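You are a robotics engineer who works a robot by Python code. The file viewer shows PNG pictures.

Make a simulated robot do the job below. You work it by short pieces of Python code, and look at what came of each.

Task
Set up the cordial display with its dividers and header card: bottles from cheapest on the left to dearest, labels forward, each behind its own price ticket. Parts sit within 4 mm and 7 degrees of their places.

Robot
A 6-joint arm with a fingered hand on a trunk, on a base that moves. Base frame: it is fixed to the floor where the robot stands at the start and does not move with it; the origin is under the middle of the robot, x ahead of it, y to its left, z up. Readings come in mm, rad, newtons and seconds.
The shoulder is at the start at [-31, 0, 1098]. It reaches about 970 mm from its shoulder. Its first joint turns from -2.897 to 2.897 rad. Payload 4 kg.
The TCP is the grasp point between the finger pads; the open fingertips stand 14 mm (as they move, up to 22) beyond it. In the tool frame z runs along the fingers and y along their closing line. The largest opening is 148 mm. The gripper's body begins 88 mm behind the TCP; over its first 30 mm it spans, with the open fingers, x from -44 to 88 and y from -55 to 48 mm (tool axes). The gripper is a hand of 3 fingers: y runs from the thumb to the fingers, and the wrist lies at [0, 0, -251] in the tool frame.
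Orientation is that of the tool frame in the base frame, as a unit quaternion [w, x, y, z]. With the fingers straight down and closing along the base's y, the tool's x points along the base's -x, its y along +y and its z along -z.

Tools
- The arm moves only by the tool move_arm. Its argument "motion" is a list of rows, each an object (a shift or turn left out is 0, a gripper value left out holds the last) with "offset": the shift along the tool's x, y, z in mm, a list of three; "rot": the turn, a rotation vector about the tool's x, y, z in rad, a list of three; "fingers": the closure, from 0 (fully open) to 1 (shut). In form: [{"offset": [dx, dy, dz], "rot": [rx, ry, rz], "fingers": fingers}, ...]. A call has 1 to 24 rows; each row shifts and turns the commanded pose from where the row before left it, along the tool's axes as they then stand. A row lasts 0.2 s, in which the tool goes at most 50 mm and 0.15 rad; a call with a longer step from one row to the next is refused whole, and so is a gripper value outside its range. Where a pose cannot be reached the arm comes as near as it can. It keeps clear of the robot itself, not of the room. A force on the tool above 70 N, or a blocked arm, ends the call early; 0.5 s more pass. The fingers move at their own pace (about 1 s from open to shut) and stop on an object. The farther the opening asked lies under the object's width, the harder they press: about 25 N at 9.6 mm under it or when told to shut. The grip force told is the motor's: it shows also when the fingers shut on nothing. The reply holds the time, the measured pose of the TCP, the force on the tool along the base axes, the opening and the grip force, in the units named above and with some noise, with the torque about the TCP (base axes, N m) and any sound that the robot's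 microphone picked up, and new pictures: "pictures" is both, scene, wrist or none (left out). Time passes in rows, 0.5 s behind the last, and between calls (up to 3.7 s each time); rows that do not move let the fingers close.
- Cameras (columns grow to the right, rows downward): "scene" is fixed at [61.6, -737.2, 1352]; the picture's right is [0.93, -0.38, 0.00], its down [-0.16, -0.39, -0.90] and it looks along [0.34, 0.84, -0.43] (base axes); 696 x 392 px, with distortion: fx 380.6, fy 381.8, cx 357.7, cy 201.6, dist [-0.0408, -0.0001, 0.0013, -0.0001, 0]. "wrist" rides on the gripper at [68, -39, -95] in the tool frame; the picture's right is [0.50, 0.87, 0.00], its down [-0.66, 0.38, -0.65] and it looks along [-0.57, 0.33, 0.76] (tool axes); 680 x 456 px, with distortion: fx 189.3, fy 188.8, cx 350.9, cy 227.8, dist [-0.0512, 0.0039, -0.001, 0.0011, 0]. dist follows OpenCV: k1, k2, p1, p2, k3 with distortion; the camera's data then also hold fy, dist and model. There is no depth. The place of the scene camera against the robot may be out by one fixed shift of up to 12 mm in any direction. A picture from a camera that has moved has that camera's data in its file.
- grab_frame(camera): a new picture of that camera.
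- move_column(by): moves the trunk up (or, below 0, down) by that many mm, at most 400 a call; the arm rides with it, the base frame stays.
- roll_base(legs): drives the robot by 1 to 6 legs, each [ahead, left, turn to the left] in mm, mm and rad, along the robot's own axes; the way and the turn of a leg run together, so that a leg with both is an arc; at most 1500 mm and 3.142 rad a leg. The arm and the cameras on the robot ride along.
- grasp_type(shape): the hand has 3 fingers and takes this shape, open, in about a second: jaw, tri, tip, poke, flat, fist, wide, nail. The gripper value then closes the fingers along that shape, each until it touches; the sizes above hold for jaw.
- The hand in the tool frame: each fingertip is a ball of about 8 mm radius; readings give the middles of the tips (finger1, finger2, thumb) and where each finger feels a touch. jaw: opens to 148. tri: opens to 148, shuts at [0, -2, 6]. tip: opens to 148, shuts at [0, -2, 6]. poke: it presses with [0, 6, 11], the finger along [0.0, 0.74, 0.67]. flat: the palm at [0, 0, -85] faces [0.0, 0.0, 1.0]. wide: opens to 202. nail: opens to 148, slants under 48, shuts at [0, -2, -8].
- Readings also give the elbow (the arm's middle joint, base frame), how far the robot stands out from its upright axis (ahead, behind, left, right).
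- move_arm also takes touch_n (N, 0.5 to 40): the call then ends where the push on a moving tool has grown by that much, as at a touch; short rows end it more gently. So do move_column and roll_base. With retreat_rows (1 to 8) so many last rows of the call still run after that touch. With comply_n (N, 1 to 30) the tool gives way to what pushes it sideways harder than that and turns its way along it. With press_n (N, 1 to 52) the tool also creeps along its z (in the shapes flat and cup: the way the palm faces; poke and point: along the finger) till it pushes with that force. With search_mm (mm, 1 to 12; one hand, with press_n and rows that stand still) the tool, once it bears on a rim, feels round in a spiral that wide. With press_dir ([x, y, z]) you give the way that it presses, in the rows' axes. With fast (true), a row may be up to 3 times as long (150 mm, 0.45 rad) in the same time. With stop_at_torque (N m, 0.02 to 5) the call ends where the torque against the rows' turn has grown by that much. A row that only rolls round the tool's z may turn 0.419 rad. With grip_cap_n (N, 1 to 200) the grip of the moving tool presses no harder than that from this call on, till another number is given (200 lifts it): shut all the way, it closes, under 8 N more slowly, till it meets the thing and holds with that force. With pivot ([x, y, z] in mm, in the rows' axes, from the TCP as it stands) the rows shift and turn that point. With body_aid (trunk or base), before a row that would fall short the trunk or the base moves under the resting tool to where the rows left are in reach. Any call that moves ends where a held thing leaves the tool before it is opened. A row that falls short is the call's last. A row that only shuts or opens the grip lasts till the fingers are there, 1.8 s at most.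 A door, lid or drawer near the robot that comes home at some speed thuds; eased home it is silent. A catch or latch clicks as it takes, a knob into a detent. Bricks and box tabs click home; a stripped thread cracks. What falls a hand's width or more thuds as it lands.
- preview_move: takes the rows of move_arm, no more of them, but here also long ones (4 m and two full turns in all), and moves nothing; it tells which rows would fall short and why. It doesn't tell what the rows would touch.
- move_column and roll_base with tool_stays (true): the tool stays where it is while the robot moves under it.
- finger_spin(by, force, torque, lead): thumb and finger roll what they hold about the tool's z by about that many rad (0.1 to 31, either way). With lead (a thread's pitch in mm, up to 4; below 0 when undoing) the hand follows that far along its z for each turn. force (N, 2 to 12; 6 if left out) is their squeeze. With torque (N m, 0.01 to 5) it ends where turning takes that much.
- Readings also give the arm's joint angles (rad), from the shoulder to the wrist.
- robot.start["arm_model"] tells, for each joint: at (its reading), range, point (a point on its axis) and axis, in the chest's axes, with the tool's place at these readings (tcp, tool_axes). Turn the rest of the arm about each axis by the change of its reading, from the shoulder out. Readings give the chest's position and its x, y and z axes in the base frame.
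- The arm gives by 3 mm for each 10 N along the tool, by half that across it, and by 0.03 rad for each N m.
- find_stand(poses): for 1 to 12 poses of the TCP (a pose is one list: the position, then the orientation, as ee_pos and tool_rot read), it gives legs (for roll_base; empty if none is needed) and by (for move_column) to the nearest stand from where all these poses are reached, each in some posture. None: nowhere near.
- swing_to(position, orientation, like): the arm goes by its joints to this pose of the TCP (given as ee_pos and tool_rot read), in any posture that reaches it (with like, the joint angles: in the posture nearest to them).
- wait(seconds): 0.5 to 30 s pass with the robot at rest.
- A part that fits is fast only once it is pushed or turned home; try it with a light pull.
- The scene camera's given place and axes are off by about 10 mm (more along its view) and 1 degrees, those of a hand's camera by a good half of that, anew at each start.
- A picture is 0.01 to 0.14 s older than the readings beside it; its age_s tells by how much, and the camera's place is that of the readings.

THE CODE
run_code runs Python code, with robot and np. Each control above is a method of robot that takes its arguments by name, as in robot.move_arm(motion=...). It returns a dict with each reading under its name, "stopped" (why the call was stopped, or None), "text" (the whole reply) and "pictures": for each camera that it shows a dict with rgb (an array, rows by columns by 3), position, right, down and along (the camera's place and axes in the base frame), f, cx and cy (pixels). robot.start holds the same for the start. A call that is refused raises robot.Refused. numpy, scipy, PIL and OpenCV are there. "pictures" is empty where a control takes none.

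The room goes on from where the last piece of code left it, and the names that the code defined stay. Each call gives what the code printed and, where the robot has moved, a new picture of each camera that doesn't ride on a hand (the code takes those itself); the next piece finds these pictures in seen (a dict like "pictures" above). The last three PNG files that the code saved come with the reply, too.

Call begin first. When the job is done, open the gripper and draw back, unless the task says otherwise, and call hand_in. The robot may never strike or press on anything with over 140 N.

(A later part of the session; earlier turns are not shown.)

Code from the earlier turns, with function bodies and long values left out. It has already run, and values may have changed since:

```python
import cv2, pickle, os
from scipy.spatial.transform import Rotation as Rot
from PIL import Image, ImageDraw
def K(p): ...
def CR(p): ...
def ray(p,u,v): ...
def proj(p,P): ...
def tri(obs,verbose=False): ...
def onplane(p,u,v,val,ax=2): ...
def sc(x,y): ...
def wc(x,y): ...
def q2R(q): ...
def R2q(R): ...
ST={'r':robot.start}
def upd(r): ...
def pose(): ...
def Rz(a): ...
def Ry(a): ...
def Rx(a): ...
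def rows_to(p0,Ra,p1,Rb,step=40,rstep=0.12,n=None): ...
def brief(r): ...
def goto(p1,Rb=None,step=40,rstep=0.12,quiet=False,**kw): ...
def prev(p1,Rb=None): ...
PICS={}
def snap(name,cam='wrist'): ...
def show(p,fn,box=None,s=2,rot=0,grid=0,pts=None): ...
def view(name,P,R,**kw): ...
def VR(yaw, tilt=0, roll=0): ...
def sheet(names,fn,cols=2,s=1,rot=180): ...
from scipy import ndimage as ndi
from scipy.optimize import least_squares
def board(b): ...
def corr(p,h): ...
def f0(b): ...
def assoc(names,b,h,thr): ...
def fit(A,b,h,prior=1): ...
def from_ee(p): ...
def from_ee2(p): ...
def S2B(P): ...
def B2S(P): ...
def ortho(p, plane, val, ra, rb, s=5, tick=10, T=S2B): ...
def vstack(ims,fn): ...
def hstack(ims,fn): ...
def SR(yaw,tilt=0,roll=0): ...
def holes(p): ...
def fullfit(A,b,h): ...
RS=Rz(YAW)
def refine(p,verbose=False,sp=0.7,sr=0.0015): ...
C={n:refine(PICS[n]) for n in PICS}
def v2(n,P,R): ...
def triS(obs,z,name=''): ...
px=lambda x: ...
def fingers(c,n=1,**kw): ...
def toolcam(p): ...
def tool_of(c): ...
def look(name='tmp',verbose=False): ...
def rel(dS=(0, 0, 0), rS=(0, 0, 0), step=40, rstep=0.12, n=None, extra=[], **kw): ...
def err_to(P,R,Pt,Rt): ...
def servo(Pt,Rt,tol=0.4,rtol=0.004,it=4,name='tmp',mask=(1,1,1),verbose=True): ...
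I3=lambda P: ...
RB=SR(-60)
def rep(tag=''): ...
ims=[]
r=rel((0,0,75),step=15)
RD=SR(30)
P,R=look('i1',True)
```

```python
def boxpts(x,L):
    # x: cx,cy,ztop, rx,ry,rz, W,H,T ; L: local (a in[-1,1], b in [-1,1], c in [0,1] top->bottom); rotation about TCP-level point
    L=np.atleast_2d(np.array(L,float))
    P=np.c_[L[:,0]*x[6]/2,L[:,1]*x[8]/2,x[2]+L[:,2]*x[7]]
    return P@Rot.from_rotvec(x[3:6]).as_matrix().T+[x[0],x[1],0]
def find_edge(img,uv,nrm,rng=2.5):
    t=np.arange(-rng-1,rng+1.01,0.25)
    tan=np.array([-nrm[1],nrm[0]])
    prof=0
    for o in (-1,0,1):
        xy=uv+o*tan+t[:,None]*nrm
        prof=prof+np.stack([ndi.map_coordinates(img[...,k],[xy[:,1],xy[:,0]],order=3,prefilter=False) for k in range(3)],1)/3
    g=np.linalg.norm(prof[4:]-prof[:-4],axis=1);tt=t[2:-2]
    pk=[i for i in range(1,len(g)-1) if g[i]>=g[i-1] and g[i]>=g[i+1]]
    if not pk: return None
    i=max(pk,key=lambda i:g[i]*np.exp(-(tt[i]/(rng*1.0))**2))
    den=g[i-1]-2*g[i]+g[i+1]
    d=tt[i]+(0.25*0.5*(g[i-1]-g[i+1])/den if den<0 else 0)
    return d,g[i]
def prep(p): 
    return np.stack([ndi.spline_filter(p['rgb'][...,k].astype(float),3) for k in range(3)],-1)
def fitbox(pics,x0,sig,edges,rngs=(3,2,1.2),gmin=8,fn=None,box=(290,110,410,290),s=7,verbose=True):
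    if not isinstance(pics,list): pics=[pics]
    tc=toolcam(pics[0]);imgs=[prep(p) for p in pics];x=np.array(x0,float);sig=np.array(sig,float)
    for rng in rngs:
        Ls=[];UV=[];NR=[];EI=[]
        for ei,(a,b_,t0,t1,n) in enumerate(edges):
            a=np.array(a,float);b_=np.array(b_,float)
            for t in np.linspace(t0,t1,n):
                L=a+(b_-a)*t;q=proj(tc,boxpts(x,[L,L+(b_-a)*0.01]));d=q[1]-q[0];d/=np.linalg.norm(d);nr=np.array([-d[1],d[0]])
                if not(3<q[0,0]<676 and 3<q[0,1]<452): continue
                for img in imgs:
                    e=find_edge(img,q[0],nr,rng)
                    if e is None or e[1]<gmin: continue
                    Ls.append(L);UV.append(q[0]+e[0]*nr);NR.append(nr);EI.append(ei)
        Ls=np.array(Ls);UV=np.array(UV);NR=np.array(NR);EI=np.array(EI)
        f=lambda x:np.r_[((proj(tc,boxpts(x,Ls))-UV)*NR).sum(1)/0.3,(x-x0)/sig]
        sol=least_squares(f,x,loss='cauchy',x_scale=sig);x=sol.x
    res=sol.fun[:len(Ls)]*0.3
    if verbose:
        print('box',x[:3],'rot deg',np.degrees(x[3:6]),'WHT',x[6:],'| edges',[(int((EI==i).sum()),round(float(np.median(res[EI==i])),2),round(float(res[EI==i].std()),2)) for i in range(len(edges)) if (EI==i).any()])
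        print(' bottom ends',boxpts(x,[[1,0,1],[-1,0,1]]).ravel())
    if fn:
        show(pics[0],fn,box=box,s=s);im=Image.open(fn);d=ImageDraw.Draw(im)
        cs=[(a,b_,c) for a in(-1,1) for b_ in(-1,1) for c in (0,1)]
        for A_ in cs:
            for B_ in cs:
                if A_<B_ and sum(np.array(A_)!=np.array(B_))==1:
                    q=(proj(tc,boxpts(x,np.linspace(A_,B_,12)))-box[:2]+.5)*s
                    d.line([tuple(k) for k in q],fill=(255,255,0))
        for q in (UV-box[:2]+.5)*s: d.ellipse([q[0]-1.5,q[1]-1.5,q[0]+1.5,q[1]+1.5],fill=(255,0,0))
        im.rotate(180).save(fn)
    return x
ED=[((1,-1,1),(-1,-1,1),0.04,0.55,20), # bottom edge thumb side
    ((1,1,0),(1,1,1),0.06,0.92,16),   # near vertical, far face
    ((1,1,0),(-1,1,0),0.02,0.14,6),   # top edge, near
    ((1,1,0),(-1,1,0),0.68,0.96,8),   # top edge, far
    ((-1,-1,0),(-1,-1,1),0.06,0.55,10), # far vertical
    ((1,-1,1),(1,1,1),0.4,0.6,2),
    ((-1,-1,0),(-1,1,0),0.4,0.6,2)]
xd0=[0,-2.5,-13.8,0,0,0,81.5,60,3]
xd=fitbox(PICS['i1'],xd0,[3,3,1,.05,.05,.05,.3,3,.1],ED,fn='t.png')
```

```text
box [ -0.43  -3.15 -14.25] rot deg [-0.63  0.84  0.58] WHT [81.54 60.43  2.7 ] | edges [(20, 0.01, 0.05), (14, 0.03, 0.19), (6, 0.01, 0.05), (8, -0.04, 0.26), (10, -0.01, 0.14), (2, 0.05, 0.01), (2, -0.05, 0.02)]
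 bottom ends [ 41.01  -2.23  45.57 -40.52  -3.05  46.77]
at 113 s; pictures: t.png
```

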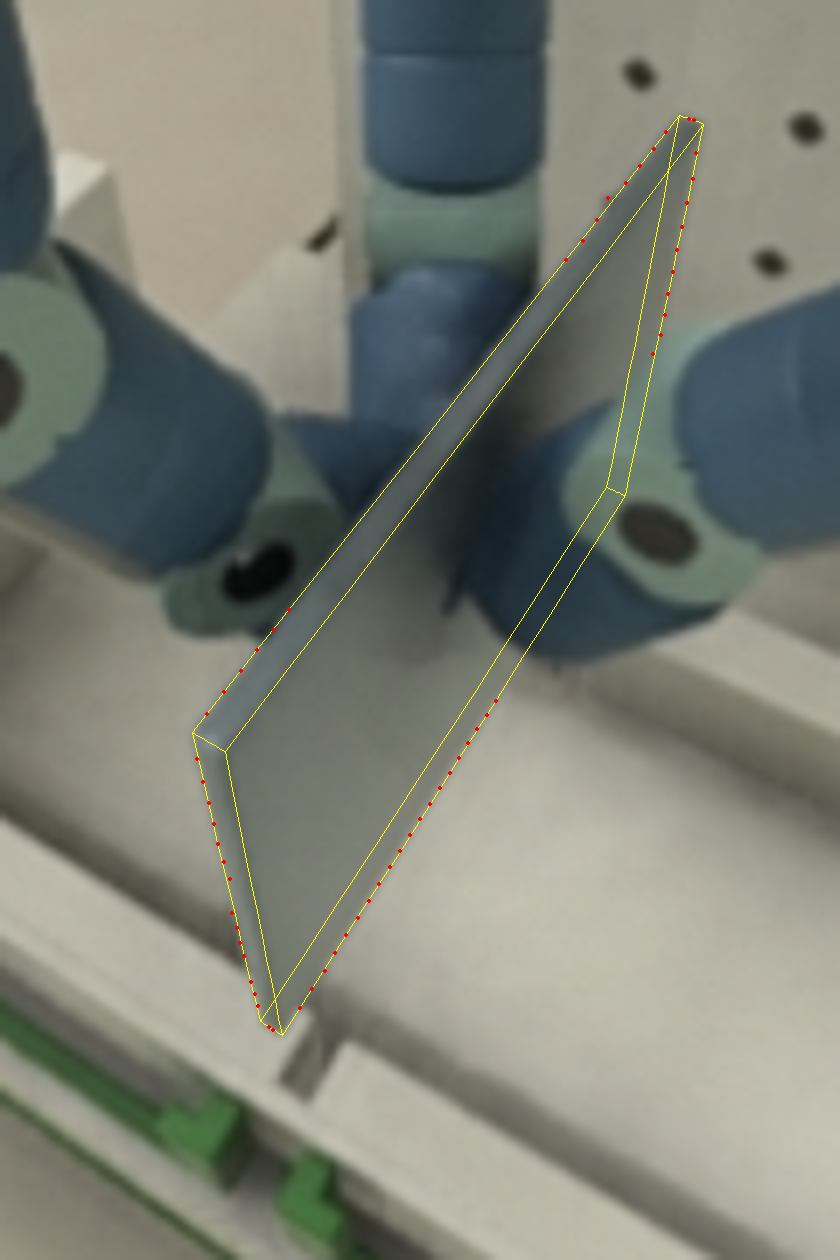

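```python
xd=fitbox(PICS['i1'],xd0,[3,3,1,.02,.003,.02,.3,3,.1],ED)
def part_state(x,name='tmp',verbose=False):
    P,R=look(name,verbose)
    E=B2S(boxpts(x,[[1,0,1],[-1,0,1],[0,0,0]])@R.T+P)
    return E,P,R
def part_err(E,target,axis):
    # axis: stand direction of the part's +x end
    c=(E[0]+E[1])/2;ex=E[0]-E[1];ex/=np.linalg.norm(ex);ez=c-E[2];ez/=np.linalg.norm(ez)
    rot,_=Rot.align_vectors([axis,[0,0,-1]],[ex,ez])
    return np.array(target,float)-c,rot.as_rotvec(),c
def align(x,target,axis,tol=(0.4,0.4,1),rtol=0.006,it=6,gain=1.0,name='tmp'):
    for i in range(it+1):
        E,P,R=part_state(x,name);e,er,c=part_err(E,target,axis)
        print(' al',i,'ends',E[0],E[1],'err',e,np.degrees(er),'F',ST['r']['force'])
        if (np.all(np.abs(e)<tol) and np.abs(er).max()<rtol) or i==it: break
        g=gain if np.abs(e).max()<3 else 1
        er=np.where(np.abs(er)>rtol*0.6,er,0)
        d=e*g-np.cross(er,c-B2S(P))
        rel(d,er,step=8,extra=[{},{}])
    return E
E=align(xd,[-83.8,88.1,892],[-1,0,0],gain=0.7)
```

```text
box [ -0.5   -3.09 -14.15] rot deg [-0.71  0.71  0.64] WHT [81.53 60.96  2.7 ] | edges [(20, 0.01, 0.05), (15, 0.04, 0.19), (6, 0.02, 0.05), (8, -0.04, 0.26), (10, -0.0, 0.17), (2, 0.1, 0.01), (2, -0.03, 0.02)]
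 bottom ends [ 40.83  -2.05  46.3  -40.69  -2.96  47.31]
 al 0 ends [-125.17   89.33  908.03] [-43.65  88.55 907.13] err [  0.61  -0.84 -15.58] [-0.46 -0.63  0.55] F [-0.1, 0.7, -0.1]
 al 1 ends [-125.24   87.45  892.03] [-43.72  86.7  891.64] err [0.68 1.03 0.16] [ 0.11 -0.27  0.53] F [-0.7, -0.3, 0.1]
 al 2 ends [-124.45   87.88  891.8 ] [-42.92  88.27 891.91] err [-0.12  0.02  0.14] [ 0.17  0.08 -0.27] F [-0.7, -0.7, 0.3]
at 115 s; pictures: scene
```

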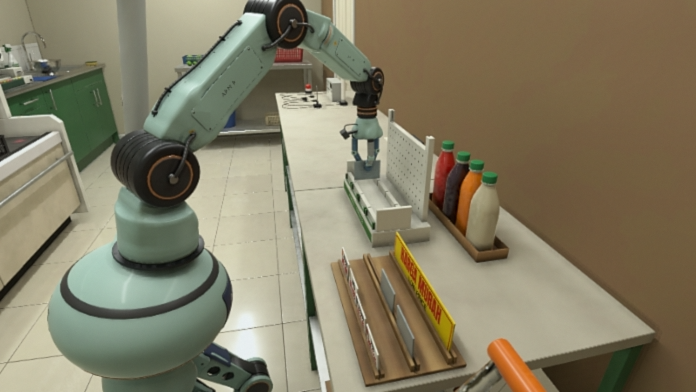

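```python
def slotpts(Y): return S2B([[X,Y+dy,887] for X in(-125.6,-117,-50.8,-42) for dy in(-2.2,2.2)])
show(C['tmp'],'t0.png',box=(310,120,400,230),s=7,rot=180,pts=slotpts(88.1))
r=rel((0,0,-10),step=2,touch_n=3);print(brief(r))
E,P,R=part_state(xd,verbose=True);print(E)
show(C['tmp'],'t1.png',box=(310,120,400,230),s=7,rot=180)
hstack([Image.open('t0.png'),Image.open('t1.png')],'t.png');os.remove('t0.png');os.remove('t1.png')
```

```text
pos [508.2, 265.7, 927.4] q [0.006, 0.069, 0.998, -0.007] F [-0.5, -0.1, 0.0] M [-0.01, -0.01, 0.01] gap 2.5 grip 25.1 stop None J [-0.483, 0.646, 0.0, 1.368, -0.108, 0.99, -0.894]
board 35 [-0.89 -0.29  0.43] [-0.    0.06  0.04] rms 0.182
[[-124.53   88.04  881.54]
 [ -43.     88.44  881.63]
 [ -83.83   88.44  942.54]]
at 116 s; pictures: scene, t.png
```

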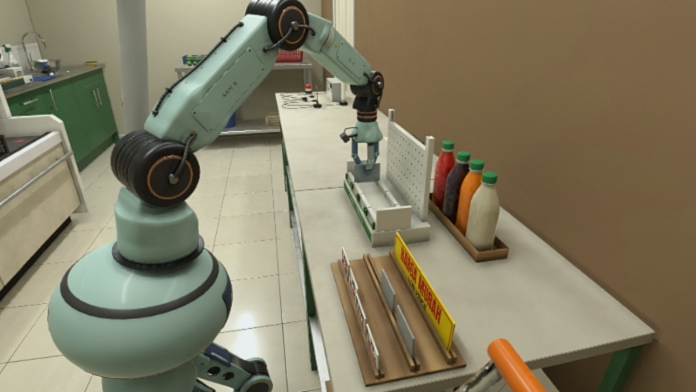

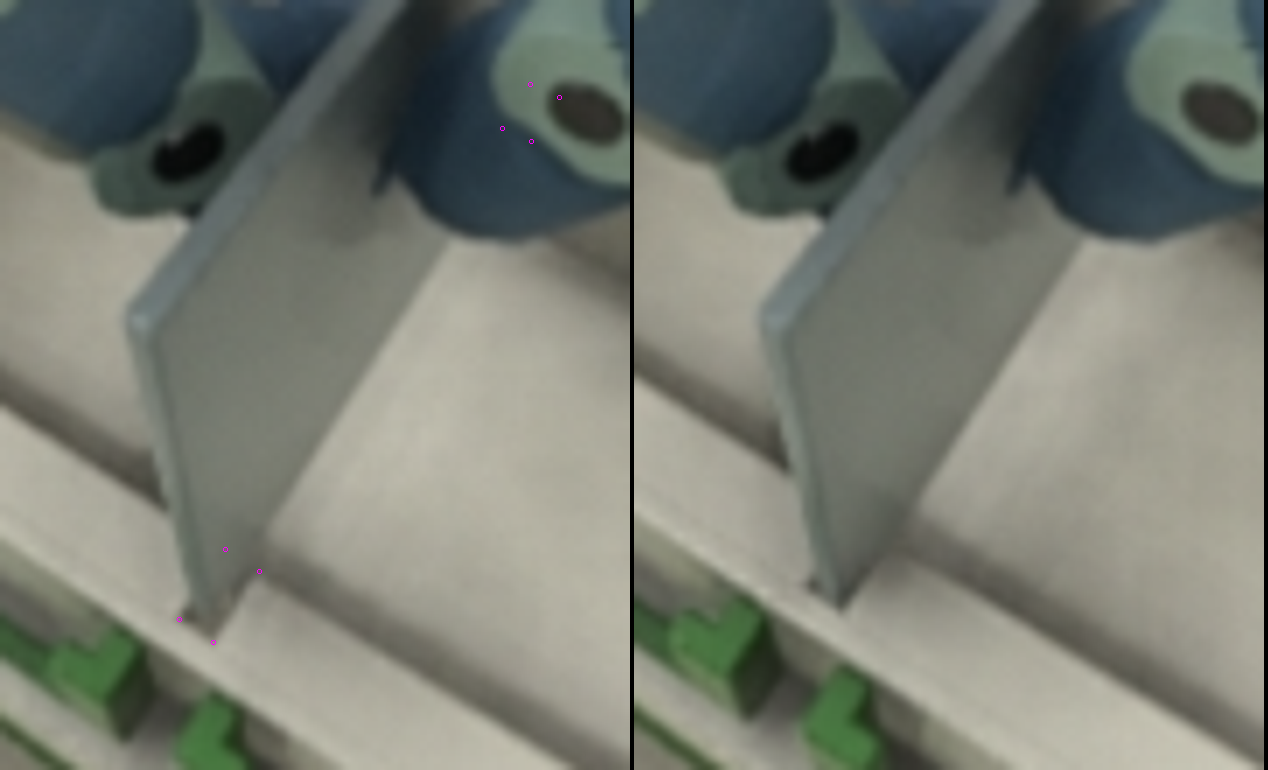

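```python
r=rel((0,0,-16),step=1.5,touch_n=3);print(brief(r))
r=upd(robot.wait(seconds=0.6));print(r.get('mean force'))
E,P,R=part_state(xd,verbose=True);print(E)
fitbox(PICS['tmp'],xd,[3,3,1,.02,.02,.02,.1,.1,.1],ED[1:5],fn='t.png')
```

```text
pos [508.4, 266.6, 912.3] q [0.007, 0.07, 0.997, -0.008] F [-0.5, 0.2, 1.0] M [0.03, -0.01, -0.04] gap 2.5 grip 24.9 stop None J [-0.48, 0.668, 0.0, 1.377, -0.11, 0.958, -0.894]
[0.32, 0.41, -0.21]
board 28 [-0.41 -0.55  0.16] [-0.05  0.05 -0.04] rms 0.16
[[-123.78   87.69  864.93]
 [ -42.25   88.1   865.13]
 [ -83.17   88.04  925.99]]
box [ -0.56  -3.04 -13.77] rot deg [-0.53  0.56  1.11] WHT [81.53 60.96  2.69] | edges [(13, 0.01, 0.27), (6, -0.02, 0.1), (7, 0.0, 0.21), (8, 0.01, 0.23)]
 bottom ends [ 40.65  -1.81  46.78 -40.85  -3.39  47.59]
at 119 s; pictures: scene, t.png
```

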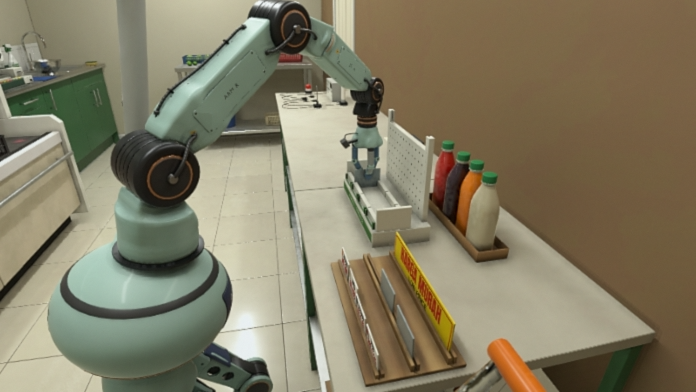

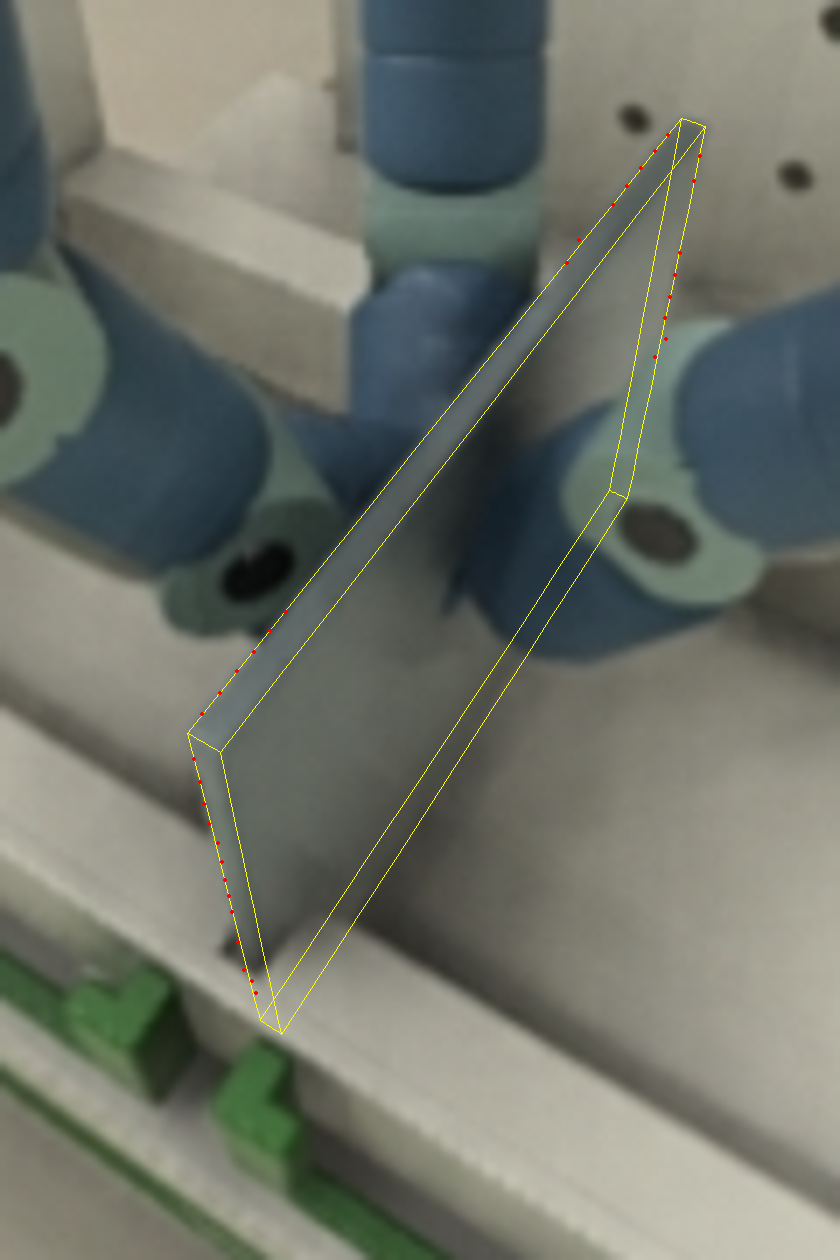

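```python
r=rel((0,0,-7),step=1,touch_n=3);print(brief(r))
r=upd(robot.wait(seconds=0.6));print(r.get('mean force'))
E,P,R=part_state(xd,verbose=True);print(E)
x_=fitbox(PICS['tmp'],xd,[3,3,1,.02,.02,.02,.1,.1,.1],ED[1:5])
```

```text
STOP stopped in row 4: the force on the tool changed by as much as was asked; the commanded pose now lies on the row's line, as far along as the tool got
pos [508.2, 265.9, 910.8] q [0.007, 0.07, 0.997, -0.008] F [-0.1, 0.4, -0.3] M [0.03, 0.01, -0.03] gap 2.5 grip 25.5 stop stopped in row 4: the force on the tool changed by as much as was asked; the commanded pose now lies on the row's line, as far along as the tool got J [-0.48, 0.67, 0.0, 1.381, -0.11, 0.955, -0.892]
[-0.07, 0.37, 0.46]
board 26 [-0.78  0.1  -0.16] [-0.06  0.16 -0.06] rms 0.148
[[-124.03   87.56  863.67]
 [ -42.5    87.99  863.71]
 [ -83.29   87.92  924.65]]
box [ -0.44  -3.1  -14.01] rot deg [-0.6   0.58  1.06] WHT [81.53 60.96  2.69] | edges [(14, 0.03, 0.27), (6, -0.04, 0.12), (7, 0.02, 0.26), (7, 0.01, 0.17)]
 bottom ends [ 40.78  -1.85  46.53 -40.73  -3.36  47.36]
at 121 s; pictures: scene
```

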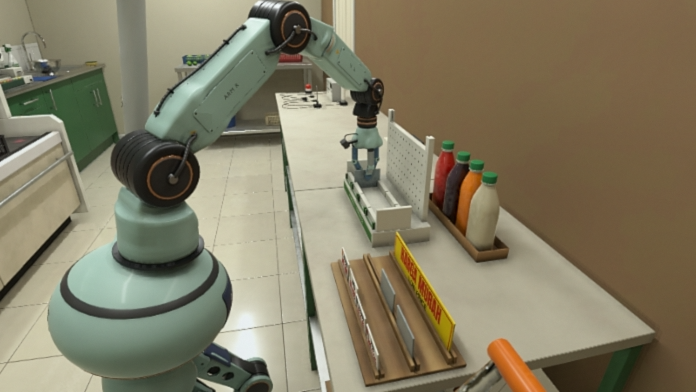

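```python
r=rel((0,0,-4),step=1,touch_n=5);print(brief(r))
E,P,R=part_state(xd);print(E)
r=fingers(0.7);print(brief(r))
r=rel((0,0,45),step=10);print(brief(r))
look('i2')
def divpts(Y,z0=864.5): return S2B([[X,Y,z0+60] for X in(-124.5,-43)])
show(C['i2'],'t.png',box=(250,70,450,290),s=5,rot=180,pts=divpts(88.1))
```

```text
STOP stopped in row 4: the force on the tool changed by as much as was asked; the commanded pose now lies on the row's line, as far along as the tool got
pos [508.2, 266.1, 910.7] q [0.007, 0.07, 0.997, -0.008] F [0.2, 0.4, 2.2] M [0.01, -0.01, -0.03] gap 2.6 grip 25.1 stop stopped in row 4: the force on the tool changed by as much as was asked; the commanded pose now lies on the row's line, as far along as the tool got J [-0.48, 0.67, 0.0, 1.379, -0.112, 0.955, -0.892]
[[-124.06   87.7   863.61]
 [ -42.53   88.12  863.66]
 [ -83.33   88.07  924.6 ]]
0.7 gap 44.6 grip 0.0 [[25.2, 14.7, 6.1], [-25.5, 14.7, 6.3], [0.1, -30.8, 6.0]] None
pos [508.2, 266.0, 910.3] q [0.007, 0.07, 0.997, -0.008] F [-0.4, 0.5, 0.6] M [-0.01, -0.01, 0.0] gap 44.6 grip 0.0 stop None J [-0.48, 0.67, 0.0, 1.379, -0.112, 0.955, -0.892]
pos [508.9, 267.1, 955.9] q [0.007, 0.07, 0.997, -0.008] F [0.7, 0.4, -0.4] M [0.02, -0.02, 0.0] gap 45.2 grip 0.1 stop None J [-0.485, 0.611, 0.0, 1.346, -0.106, 1.045, -0.897]
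at 125 s; pictures: scene, t.png
```

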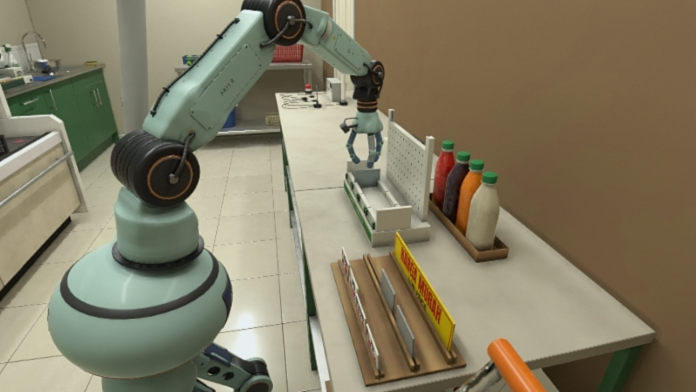

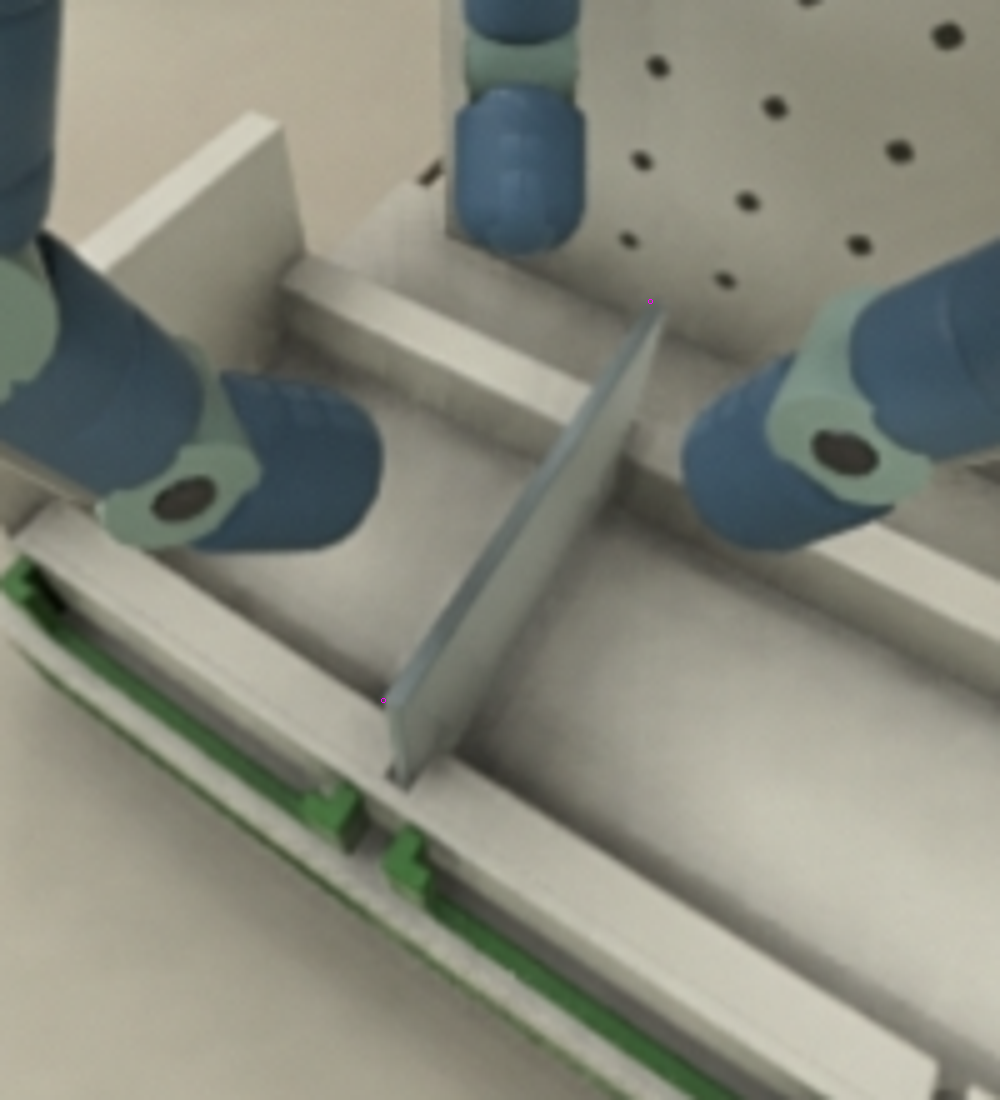

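```python
def pick_plate(X,Y,zhover,zgrip,name,c=0.7,R=None):
    R=RB if R is None else R
    goto(S2B([X,Y,zhover+20]),R,quiet=True)
    servo([X,Y,zhover],R,tol=0.9,rtol=0.006,it=3,name=name+'a')
    P,_=tool_of(C[name+'a'])
    r=rel((0,0,zgrip-B2S(P)[2]),step=10,touch_n=6)
    if r['stopped']: return False
    r=fingers(1.0);r=upd(robot.wait(seconds=0.5));print(brief(r),r.get('mean force'),r.get('touch'))
    P,_=look(name+'b');print('grip at',B2S(P))
    r=rel((0,0,25),step=5,touch_n=8);print(brief(r))
    return not r['stopped']
goto(S2B([-100,91,1000]),RD,quiet=True)
goto(S2B([-166,-250,1000]),RB,quiet=True)
goto(S2B([-166,-404.8,980]),RB,quiet=True)
ok=pick_plate(-165.8,-404.8,915,875,'j1')
if ok:
    rel((0,0,110),step=25)
    goto(S2B([-130,-100,1015]),RD,quiet=True)
    goto(S2B([-84,3,1000]),RD,quiet=True)
    goto(S2B([-84,3,955]),RD,step=15,quiet=True)
    look('j2',True)
    xd=fitbox(PICS['j2'],[0,-3,-14,0,0,0,81.5,60.5,2.8],[3,3,1,.02,.005,.02,.3,.5,.1],ED,fn='t.png')
    E=align(xd,[-83.8,0,892],[-1,0,0],gain=0.7)
```

```text
servo 0 [-165.93 -406.13  934.58] err [  0.13   1.33 -19.58] [0.23 0.15 0.27] F [-0.1, 0.2, -0.1]
 servo 1 [-167.15 -405.21  916.33] err [ 1.35  0.41 -1.33] [ 0.26 -0.27 -0.22] F [-0.1, 0.9, -0.3]
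 servo 2 [-164.82 -402.51  913.34] err [-0.98 -2.29  1.66] [-0.21  0.13  0.12] F [-0.5, -0.4, -0.1]
 servo 3 [-165.47 -406.91  915.74] err [-0.33  2.11 -0.74] [-0.18  0.08  0.16] F [-0.9, 0.5, -1.2]
1.0 gap 5.5 grip 12.4 [[8.0, 5.1, 7.0], [-9.2, 7.2, 6.2], [0.1, -11.8, 5.6]] None
pos [348.7, -211.0, 875.0] q [-0.001, 0.762, 0.648, 0.002] F [-0.3, 0.2, -0.5] M [0.01, 0.04, -0.01] gap 4.1 grip 25.0 stop None J [0.518, 0.398, 0.0, 2.061, 0.152, 0.553, -0.485] [-0.33, -0.38, 0.25] [[2.0, 2.6, 5.1], [-2.4, 2.1, 3.9], [0.1, -4.5, 5.1]]
grip at [-166.93 -407.43  874.97]
pos [350.0, -210.6, 900.1] q [0.0, 0.762, 0.648, 0.003] F [-0.4, 0.2, -0.9] M [0.02, 0.04, 0.02] gap 3.8 grip 25.2 stop None J [0.524, 0.346, 0.0, 2.054, 0.141, 0.613, -0.473]
board 43 [-0.02  0.41  1.73] [ 0.03  0.13 -0.06] rms 0.186
box [  1.36  -2.26 -13.95] rot deg [-0.99  0.18 -1.5 ] WHT [81.51 60.51  2.76] | edges [(20, 0.02, 0.14), (16, 0.01, 0.38), (6, 0.05, 0.11), (8, -0.07, 0.09), (10, -0.01, 0.42), (2, 0.06, 0.02), (2, -0.03, 0.06)]
 bottom ends [ 42.25  -2.52  46.44 -39.23  -0.39  46.67]
 al 0 ends [-123.56    0.21  908.34] [-42.09   2.55 908.13] err [ -0.97  -1.38 -16.23] [-1.16 -0.17 -1.65] F [-0.6, 0.3, 0.1]
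 al 1 ends [-124.18   -0.12  893.72] [-42.67  -0.25 893.32] err [-0.38  0.19 -1.52] [-0.22 -0.28  0.09] F [-1.2, 0.9, -0.1]
 al 2 ends [-124.56    0.04  892.43] [-43.05  -0.05 892.68] err [ 0.01  0.   -0.55] [-0.1   0.18  0.07] F [-0.3, 0.5, -0.2]
at 148 s; pictures: scene, t.png
```

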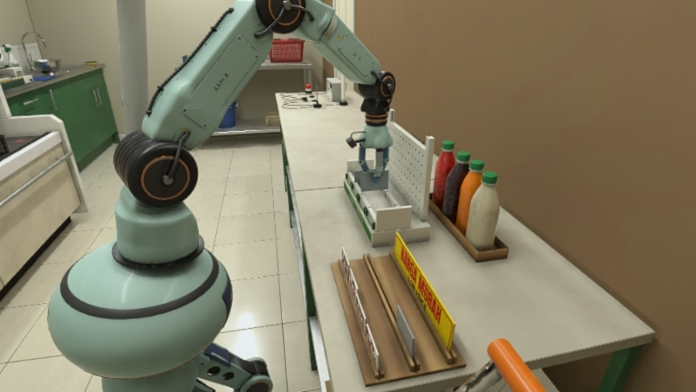

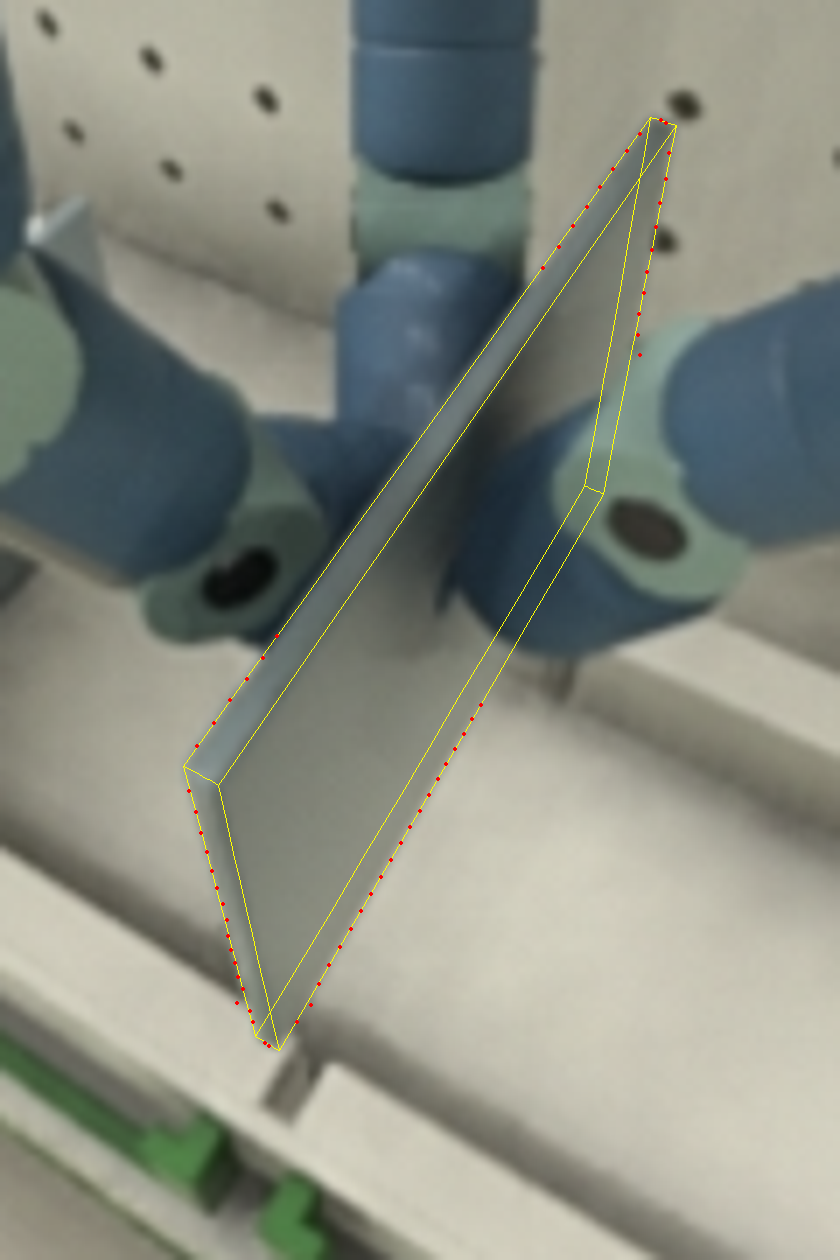

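```python
def insert(x,zentry,zfloor,edges2=None):
    E,P,R=part_state(x);z=E[:2,2].mean()
    r=rel((0,0,zentry-6-z),step=2,touch_n=3)
    E,P,R=part_state(x);print('entry',E[0],E[1],r['force'],r['moment'])
    if r['stopped']: return False
    z=E[:2,2].mean()
    r=rel((0,0,zfloor-4-z),step=1.5,touch_n=4) if z-zfloor+4<35 else rel((0,0,zfloor-4-z),n=24,touch_n=4)
    E,P,R=part_state(x);print('end',E[0],E[1],r['force'],r['moment'])
    return abs(E[:2,2].mean()-zfloor)<1.5
xd=fitbox(PICS['tmp'],xd,[3,3,1,.02,.005,.02,.1,.1,.1],ED[:5])
E=align(xd,[-83.8,0,892],[-1,0,0],gain=0.7)
ok=insert(xd,887,864);print(ok)
show(C['tmp'],'t.png',box=(290,110,410,290),s=6,rot=180)
```

```text
box [  1.32  -2.28 -13.98] rot deg [-1.01 -0.02 -1.45] WHT [81.51 60.51  2.75] | edges [(20, 0.03, 0.14), (16, 0.01, 0.19), (6, 0.04, 0.12), (8, 0.0, 0.15), (7, 0.05, 0.32)]
 bottom ends [ 42.05  -2.5   46.55 -39.43  -0.43  46.5 ]
 al 0 ends [-124.36    0.06  892.31] [-42.85  -0.1  892.85] err [-0.2   0.02 -0.58] [-0.12  0.38  0.11] F [-0.3, 0.5, -0.2]
 al 1 ends [-124.65    0.73  892.66] [-43.13   0.51 892.47] err [ 0.09 -0.62 -0.56] [ 0.08 -0.14  0.15] F [0.6, -0.4, -0.1]
 al 2 ends [-124.14   -0.72  891.68] [-42.63  -0.84 891.43] err [-0.42  0.78  0.44] [ 0.08 -0.18  0.09] F [-0.9, -0.4, -0.8]
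 al 3 ends [-123.8     0.39  891.61] [-42.29   0.24 891.36] err [-0.76 -0.32  0.52] [ 0.09 -0.18  0.11] F [-0.6, 0.4, 0.3]
 al 4 ends [-124.97    0.56  891.61] [-43.46   0.45 891.34] err [ 0.42 -0.5   0.53] [ 0.09 -0.19  0.07] F [0.2, 0.0, 0.1]
 al 5 ends [-124.04   -0.59  892.51] [-42.53  -0.74 892.3 ] err [-0.52  0.66 -0.41] [ 0.08 -0.15  0.1 ] F [-0.4, 0.5, 0.0]
 al 6 ends [-123.8     0.42  892.37] [-42.28   0.31 892.17] err [-0.76 -0.37 -0.27] [ 0.09 -0.14  0.08] F [-0.1, 0.2, 0.0]
entry [-124.52    0.4   880.29] [-43.01   0.28 880.12] [-1.0, 0.1, 0.1] [0.0, 0.03, -0.03]
STOP stopped in row 14: the force on the tool changed by as much as was asked; the commanded pose now lies on the row's line, as far along as the tool got
end [-124.3     0.1   864.23] [-42.79  -0.05 863.91] [0.0, 0.3, 1.0] [0.01, 0.01, 0.02]
True
at 157 s; pictures: scene, t.png
```

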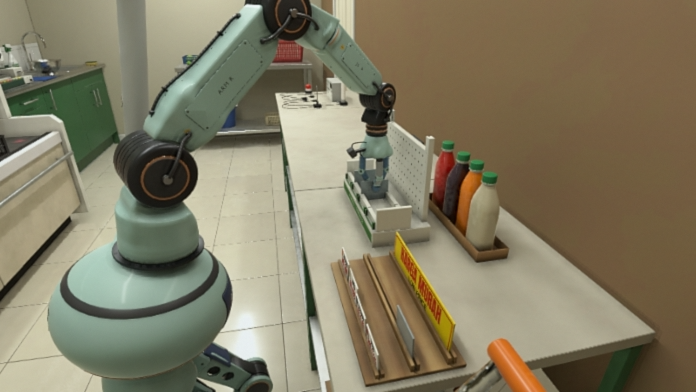

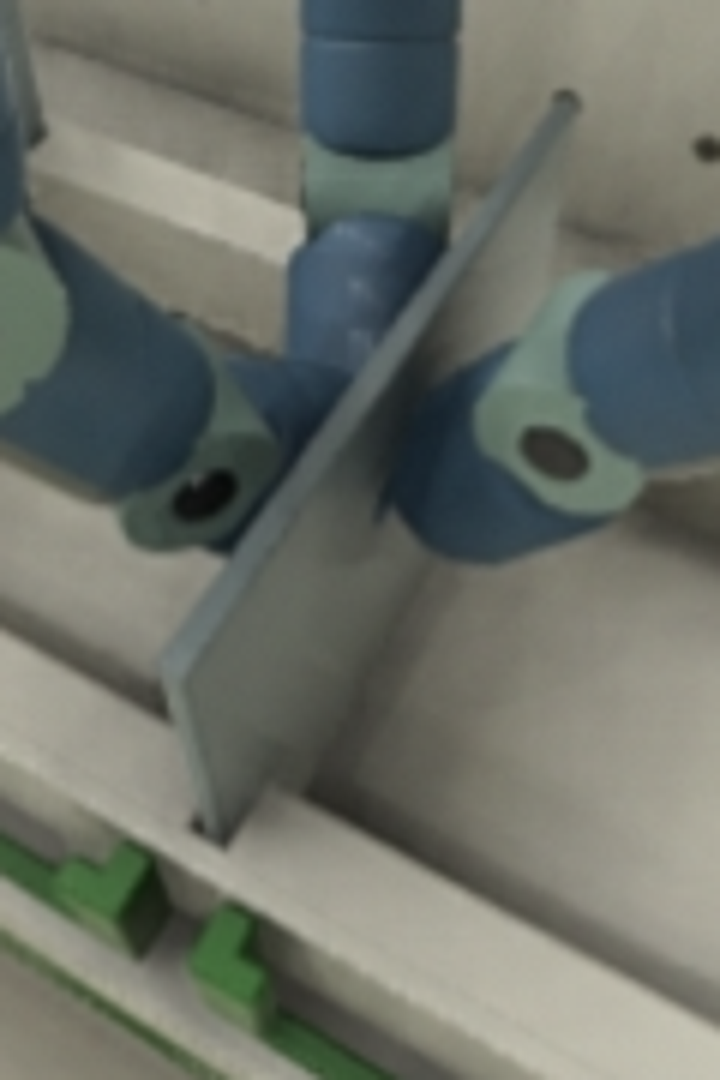

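```python
def pick_plate(X,Y,zhover,zgrip,name,c=0.7,R=None):
    R=RB if R is None else R
    goto(S2B([X,Y,zhover]),R,quiet=True)
    def est(n):
        P,Rr=look(n);return 0.6*B2S(P)+0.4*B2S(ST['r']['ee_pos']),Rr
    for i in range(2):
        P,Rr=est(name+'a');e=np.array([X,Y,zhover])-P;er=RS.T@Rot.from_matrix(R@Rr.T).as_rotvec();print(' hover',P,np.degrees(er))
        if np.abs(e).max()<0.9: break
        rel(e*(0.9 if i==0 else 0.6),er*0.8,extra=[{}])
    P,Rr=est(name+'a');print(' hover',P)
    r=rel((0,0,zgrip-P[2]),step=10,touch_n=6)
    if r['stopped']: return False
    r=fingers(1.0);r=upd(robot.wait(seconds=0.8));print(brief(r),r.get('mean force'),r.get('touch'))
    P,_=est(name+'b');print('grip at',P)
    r=rel((0,0,25),step=5,touch_n=8);print(brief(r))
    return not r['stopped']
r=fingers(0.7)
r=rel((0,0,45),step=10);look('j3')
goto(S2B([-100,0,1000]),RD,quiet=True)
goto(S2B([-166,-250,1000]),RB,quiet=True)
goto(S2B([-166,-514.9,980]),RB,quiet=True)
ok=pick_plate(-166.3,-514.9,915,875,'k1')
if ok:
    rel((0,0,110),step=25)
    goto(S2B([-130,-100,1015]),RD,quiet=True)
    goto(S2B([-84,-85,1000]),RD,quiet=True)
    goto(S2B([-84,-85,955]),RD,step=15,quiet=True)
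    look('k2',True)
    xd=fitbox(PICS['k2'],[0,-3,-14,0,0,0,81.5,60.5,2.8],[3,3,1,.02,.005,.02,.3,.5,.1],ED,fn='t.png')
    E=align(xd,[-83.8,-88.1,892],[-1,0,0],gain=0.5,tol=(0.55,0.5,1))
```

```text
0.7 gap 43.5 grip 0.1 [[25.2, 15.5, 6.2], [-25.0, 14.9, 6.3], [-0.2, -29.8, 5.7]] None
 hover [-168.55 -515.77  914.75] [ 0.29 -0.27 -0.16]
 hover [-165.96 -514.58  914.46] [-0.29 -0.13 -0.11]
 hover [-165.96 -514.58  914.46]
1.0 gap 3.0 grip 24.9 [[4.9, 3.9, 4.9], [-5.6, 4.8, 4.5], [0.6, -7.5, 4.5]] None
pos [333.9, -317.7, 874.9] q [-0.002, 0.761, 0.649, 0.001] F [-1.6, 0.4, -0.1] M [0.02, 0.06, 0.02] gap 3.0 grip 24.7 stop None J [0.73, 0.504, 0.0, 1.885, 0.175, 0.648, -0.707] [-1.29, 0.17, 0.04] [[1.4, 1.4, 4.8], None, [0.6, -3.9, 4.8]]
grip at [-165.01 -513.79  874.58]
pos [333.0, -318.3, 901.1] q [-0.001, 0.761, 0.649, 0.001] F [0.0, 0.0, -0.6] M [-0.01, 0.01, -0.01] gap 3.0 grip 25.4 stop None J [0.737, 0.456, 0.0, 1.876, 0.166, 0.703, -0.702]
board 27 [ 0.01 -1.9   0.19] [-0.11  0.05 -0.06] rms 0.138
box [ -1.53  -2.1  -14.85] rot deg [-0.46 -0.21 -0.29] WHT [81.57 60.42  2.71] | edges [(19, 0.01, 0.03), (15, 0.06, 0.21), (6, -0.02, 0.06), (8, -0.06, 0.26), (10, 0.0, 0.09), (2, 1.1, 0.01), (2, -0.07, 0.02)]
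 bottom ends [ 39.09  -1.94  45.73 -42.48  -1.52  45.43]
 al 0 ends [-120.7  -88.3  909.2] [-39.14 -87.39 909.73] err [ -3.88  -0.25 -17.46] [-0.42  0.37 -0.64] F [-0.4, 0.4, -0.5]
 al 1 ends [-124.95  -88.42  891.4 ] [-43.39 -88.3  890.92] err [0.37 0.26 0.84] [-0.05 -0.34 -0.08] F [-0.1, -0.5, 0.0]
at 181 s; pictures: scene, t.png
```

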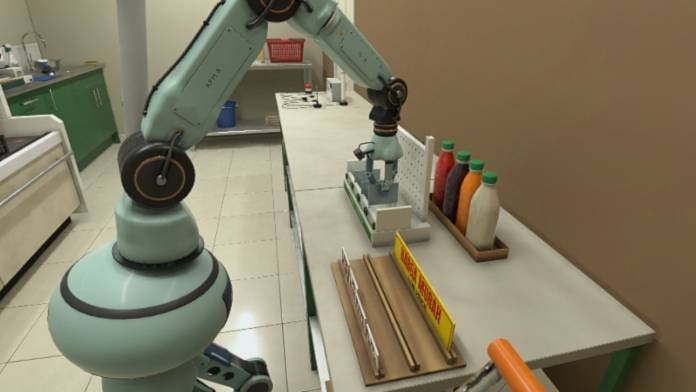

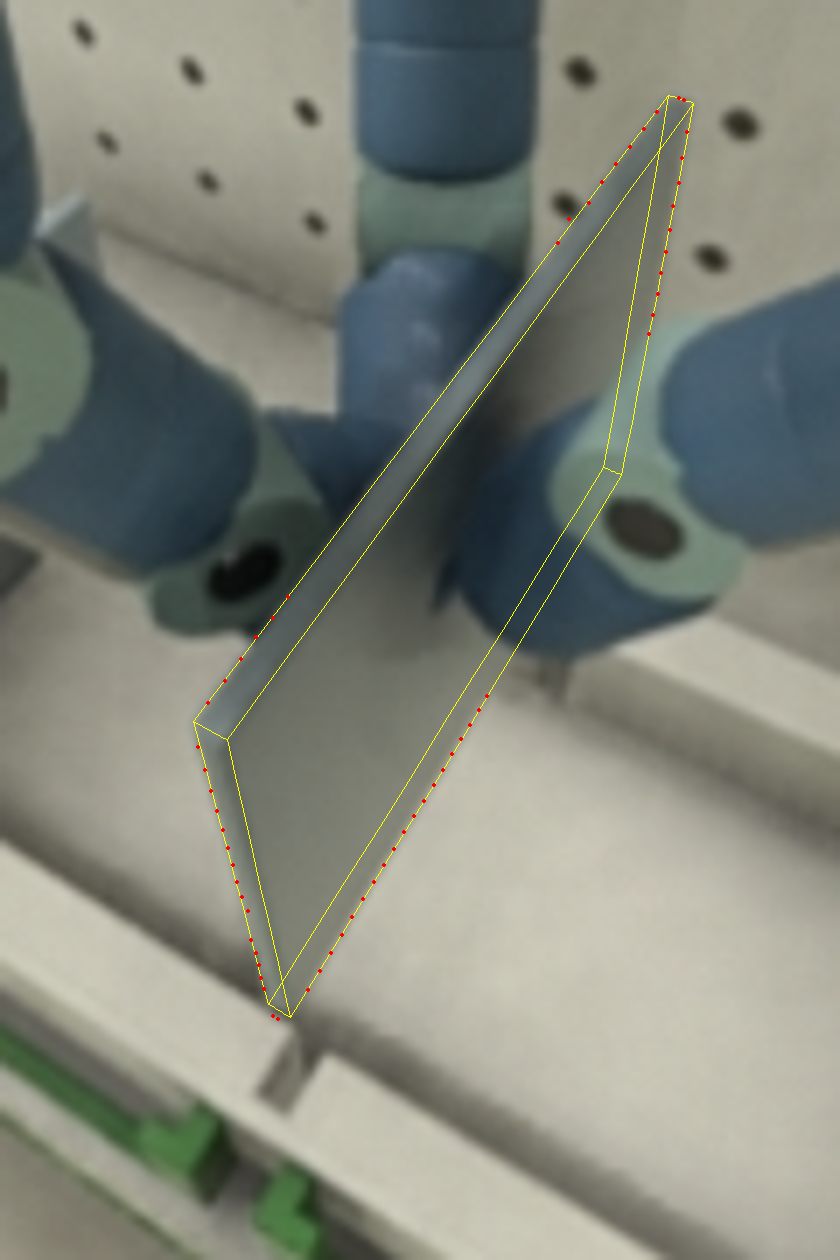

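```python
show(C['tmp'],'t0.png',box=(310,120,400,230),s=7,rot=180,pts=slotpts(-88.1))
ok=insert(xd,887,864);print(ok)
show(C['tmp'],'t1.png',box=(310,120,400,230),s=7,rot=180)
hstack([Image.open('t0.png'),Image.open('t1.png')],'t.png');os.remove('t0.png');os.remove('t1.png')
```

```text
entry [-123.93  -88.43  880.88] [-42.36 -88.33 880.4 ] [-0.6, 1.2, 0.3] [0.02, 0.0, 0.0]
STOP stopped in row 14: the force on the tool changed by as much as was asked; the commanded pose now lies on the row's line, as far along as the tool got
end [-124.36  -88.25  864.68] [-42.8  -88.15 864.17] [-0.7, 0.8, 0.9] [0.0, -0.01, -0.02]
True
at 186 s; pictures: scene, t.png
```

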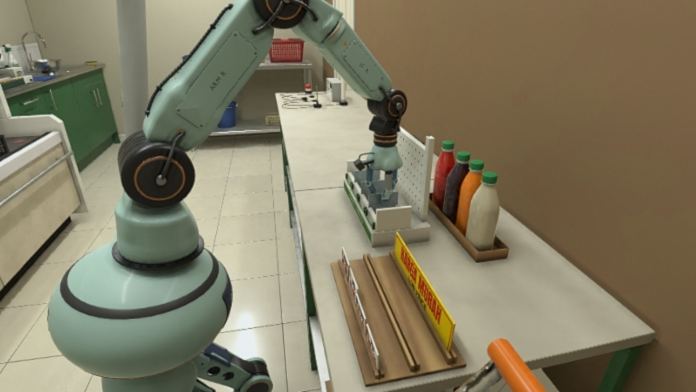

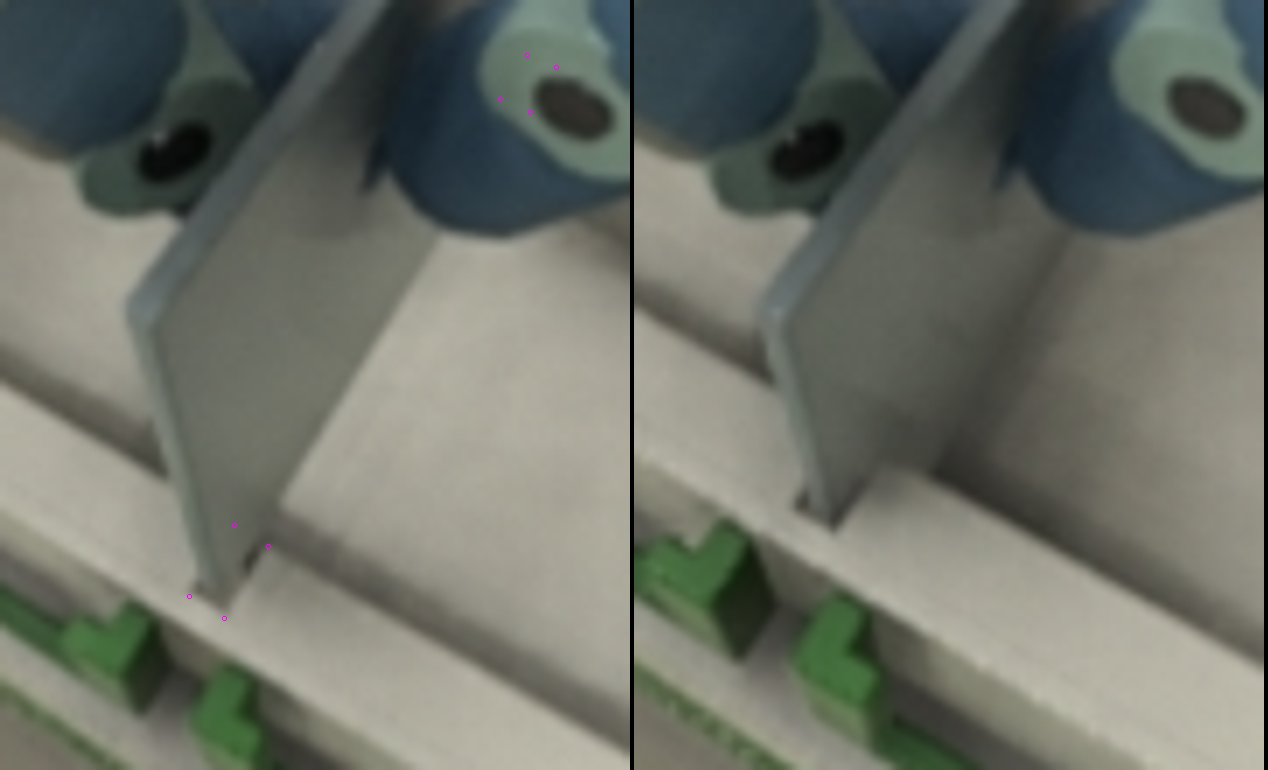

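```python
r=fingers(0.7)
r=rel((0,0,45),step=10);look('k3')
goto(S2B([-170,-88,1000]),RD,quiet=True)
goto(S2B([-200,-150,1000]),RB,quiet=True)
ims=[]
fingers(1.0);robot.wait(seconds=.5)
for c in [1.0,0.95,0.9,0.85,0.8]:
    fingers(c);r=upd(robot.wait(seconds=1));print(r['finger_gap'],r['fingertips'])
    p=snap('m%d'%round(c*100));
    tc=toolcam(p)
    ims.append(ortho(tc,'x',9.5,(10,-80),(-60,25),s=3.3,T=I3))
hstack(ims,'t.png')
```

```text
0.7 gap 44.2 grip 0.1 [[25.9, 14.8, 6.8], [-26.4, 14.7, 5.6], [0.1, -29.8, 6.2]] None
1.0 gap 0.4 grip 24.7 [[4.6, 2.6, 5.8], [-6.4, 2.9, 6.5], [-0.3, -7.5, 6.1]] None
1.0 gap 0.4 grip 24.9 [[4.6, 2.6, 5.8], [-4.2, 3.7, 6.0], [-0.4, -6.3, 4.8]] None
0.4 [[4.6, 2.6, 5.8], [-4.2, 3.7, 6.0], [-0.4, -6.3, 4.8]]
0.95 gap 6.3 grip 0.0 [[10.3, 5.2, 6.3], [-9.7, 5.3, 6.0], [0.0, -10.7, 5.2]] None
6.7 [[10.3, 5.2, 6.3], [-10.2, 6.4, 5.7], [0.0, -10.7, 5.2]]
0.9 gap 14.0 grip 0.0 [[13.5, 6.7, 5.4], [-13.2, 6.7, 6.0], [-0.8, -15.4, 5.9]] None
14.0 [[12.6, 8.7, 5.8], [-13.2, 6.7, 6.0], [-0.8, -15.4, 5.9]]
0.85 gap 21.4 grip 0.0 [[16.1, 8.8, 5.5], [-15.4, 8.6, 6.3], [0.4, -18.2, 5.5]] None
21.8 [[16.1, 8.8, 5.5], [-15.4, 8.6, 6.3], [0.4, -18.2, 5.5]]
0.8 gap 28.8 grip 0.1 [[19.8, 11.2, 5.5], [-19.5, 10.4, 5.6], [-0.1, -22.8, 6.4]] None
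28.9 [[20.0, 12.4, 6.3], [-19.5, 10.4, 5.6], [-0.1, -22.8, 6.4]]
at 204 s; pictures: scene, t.png
```

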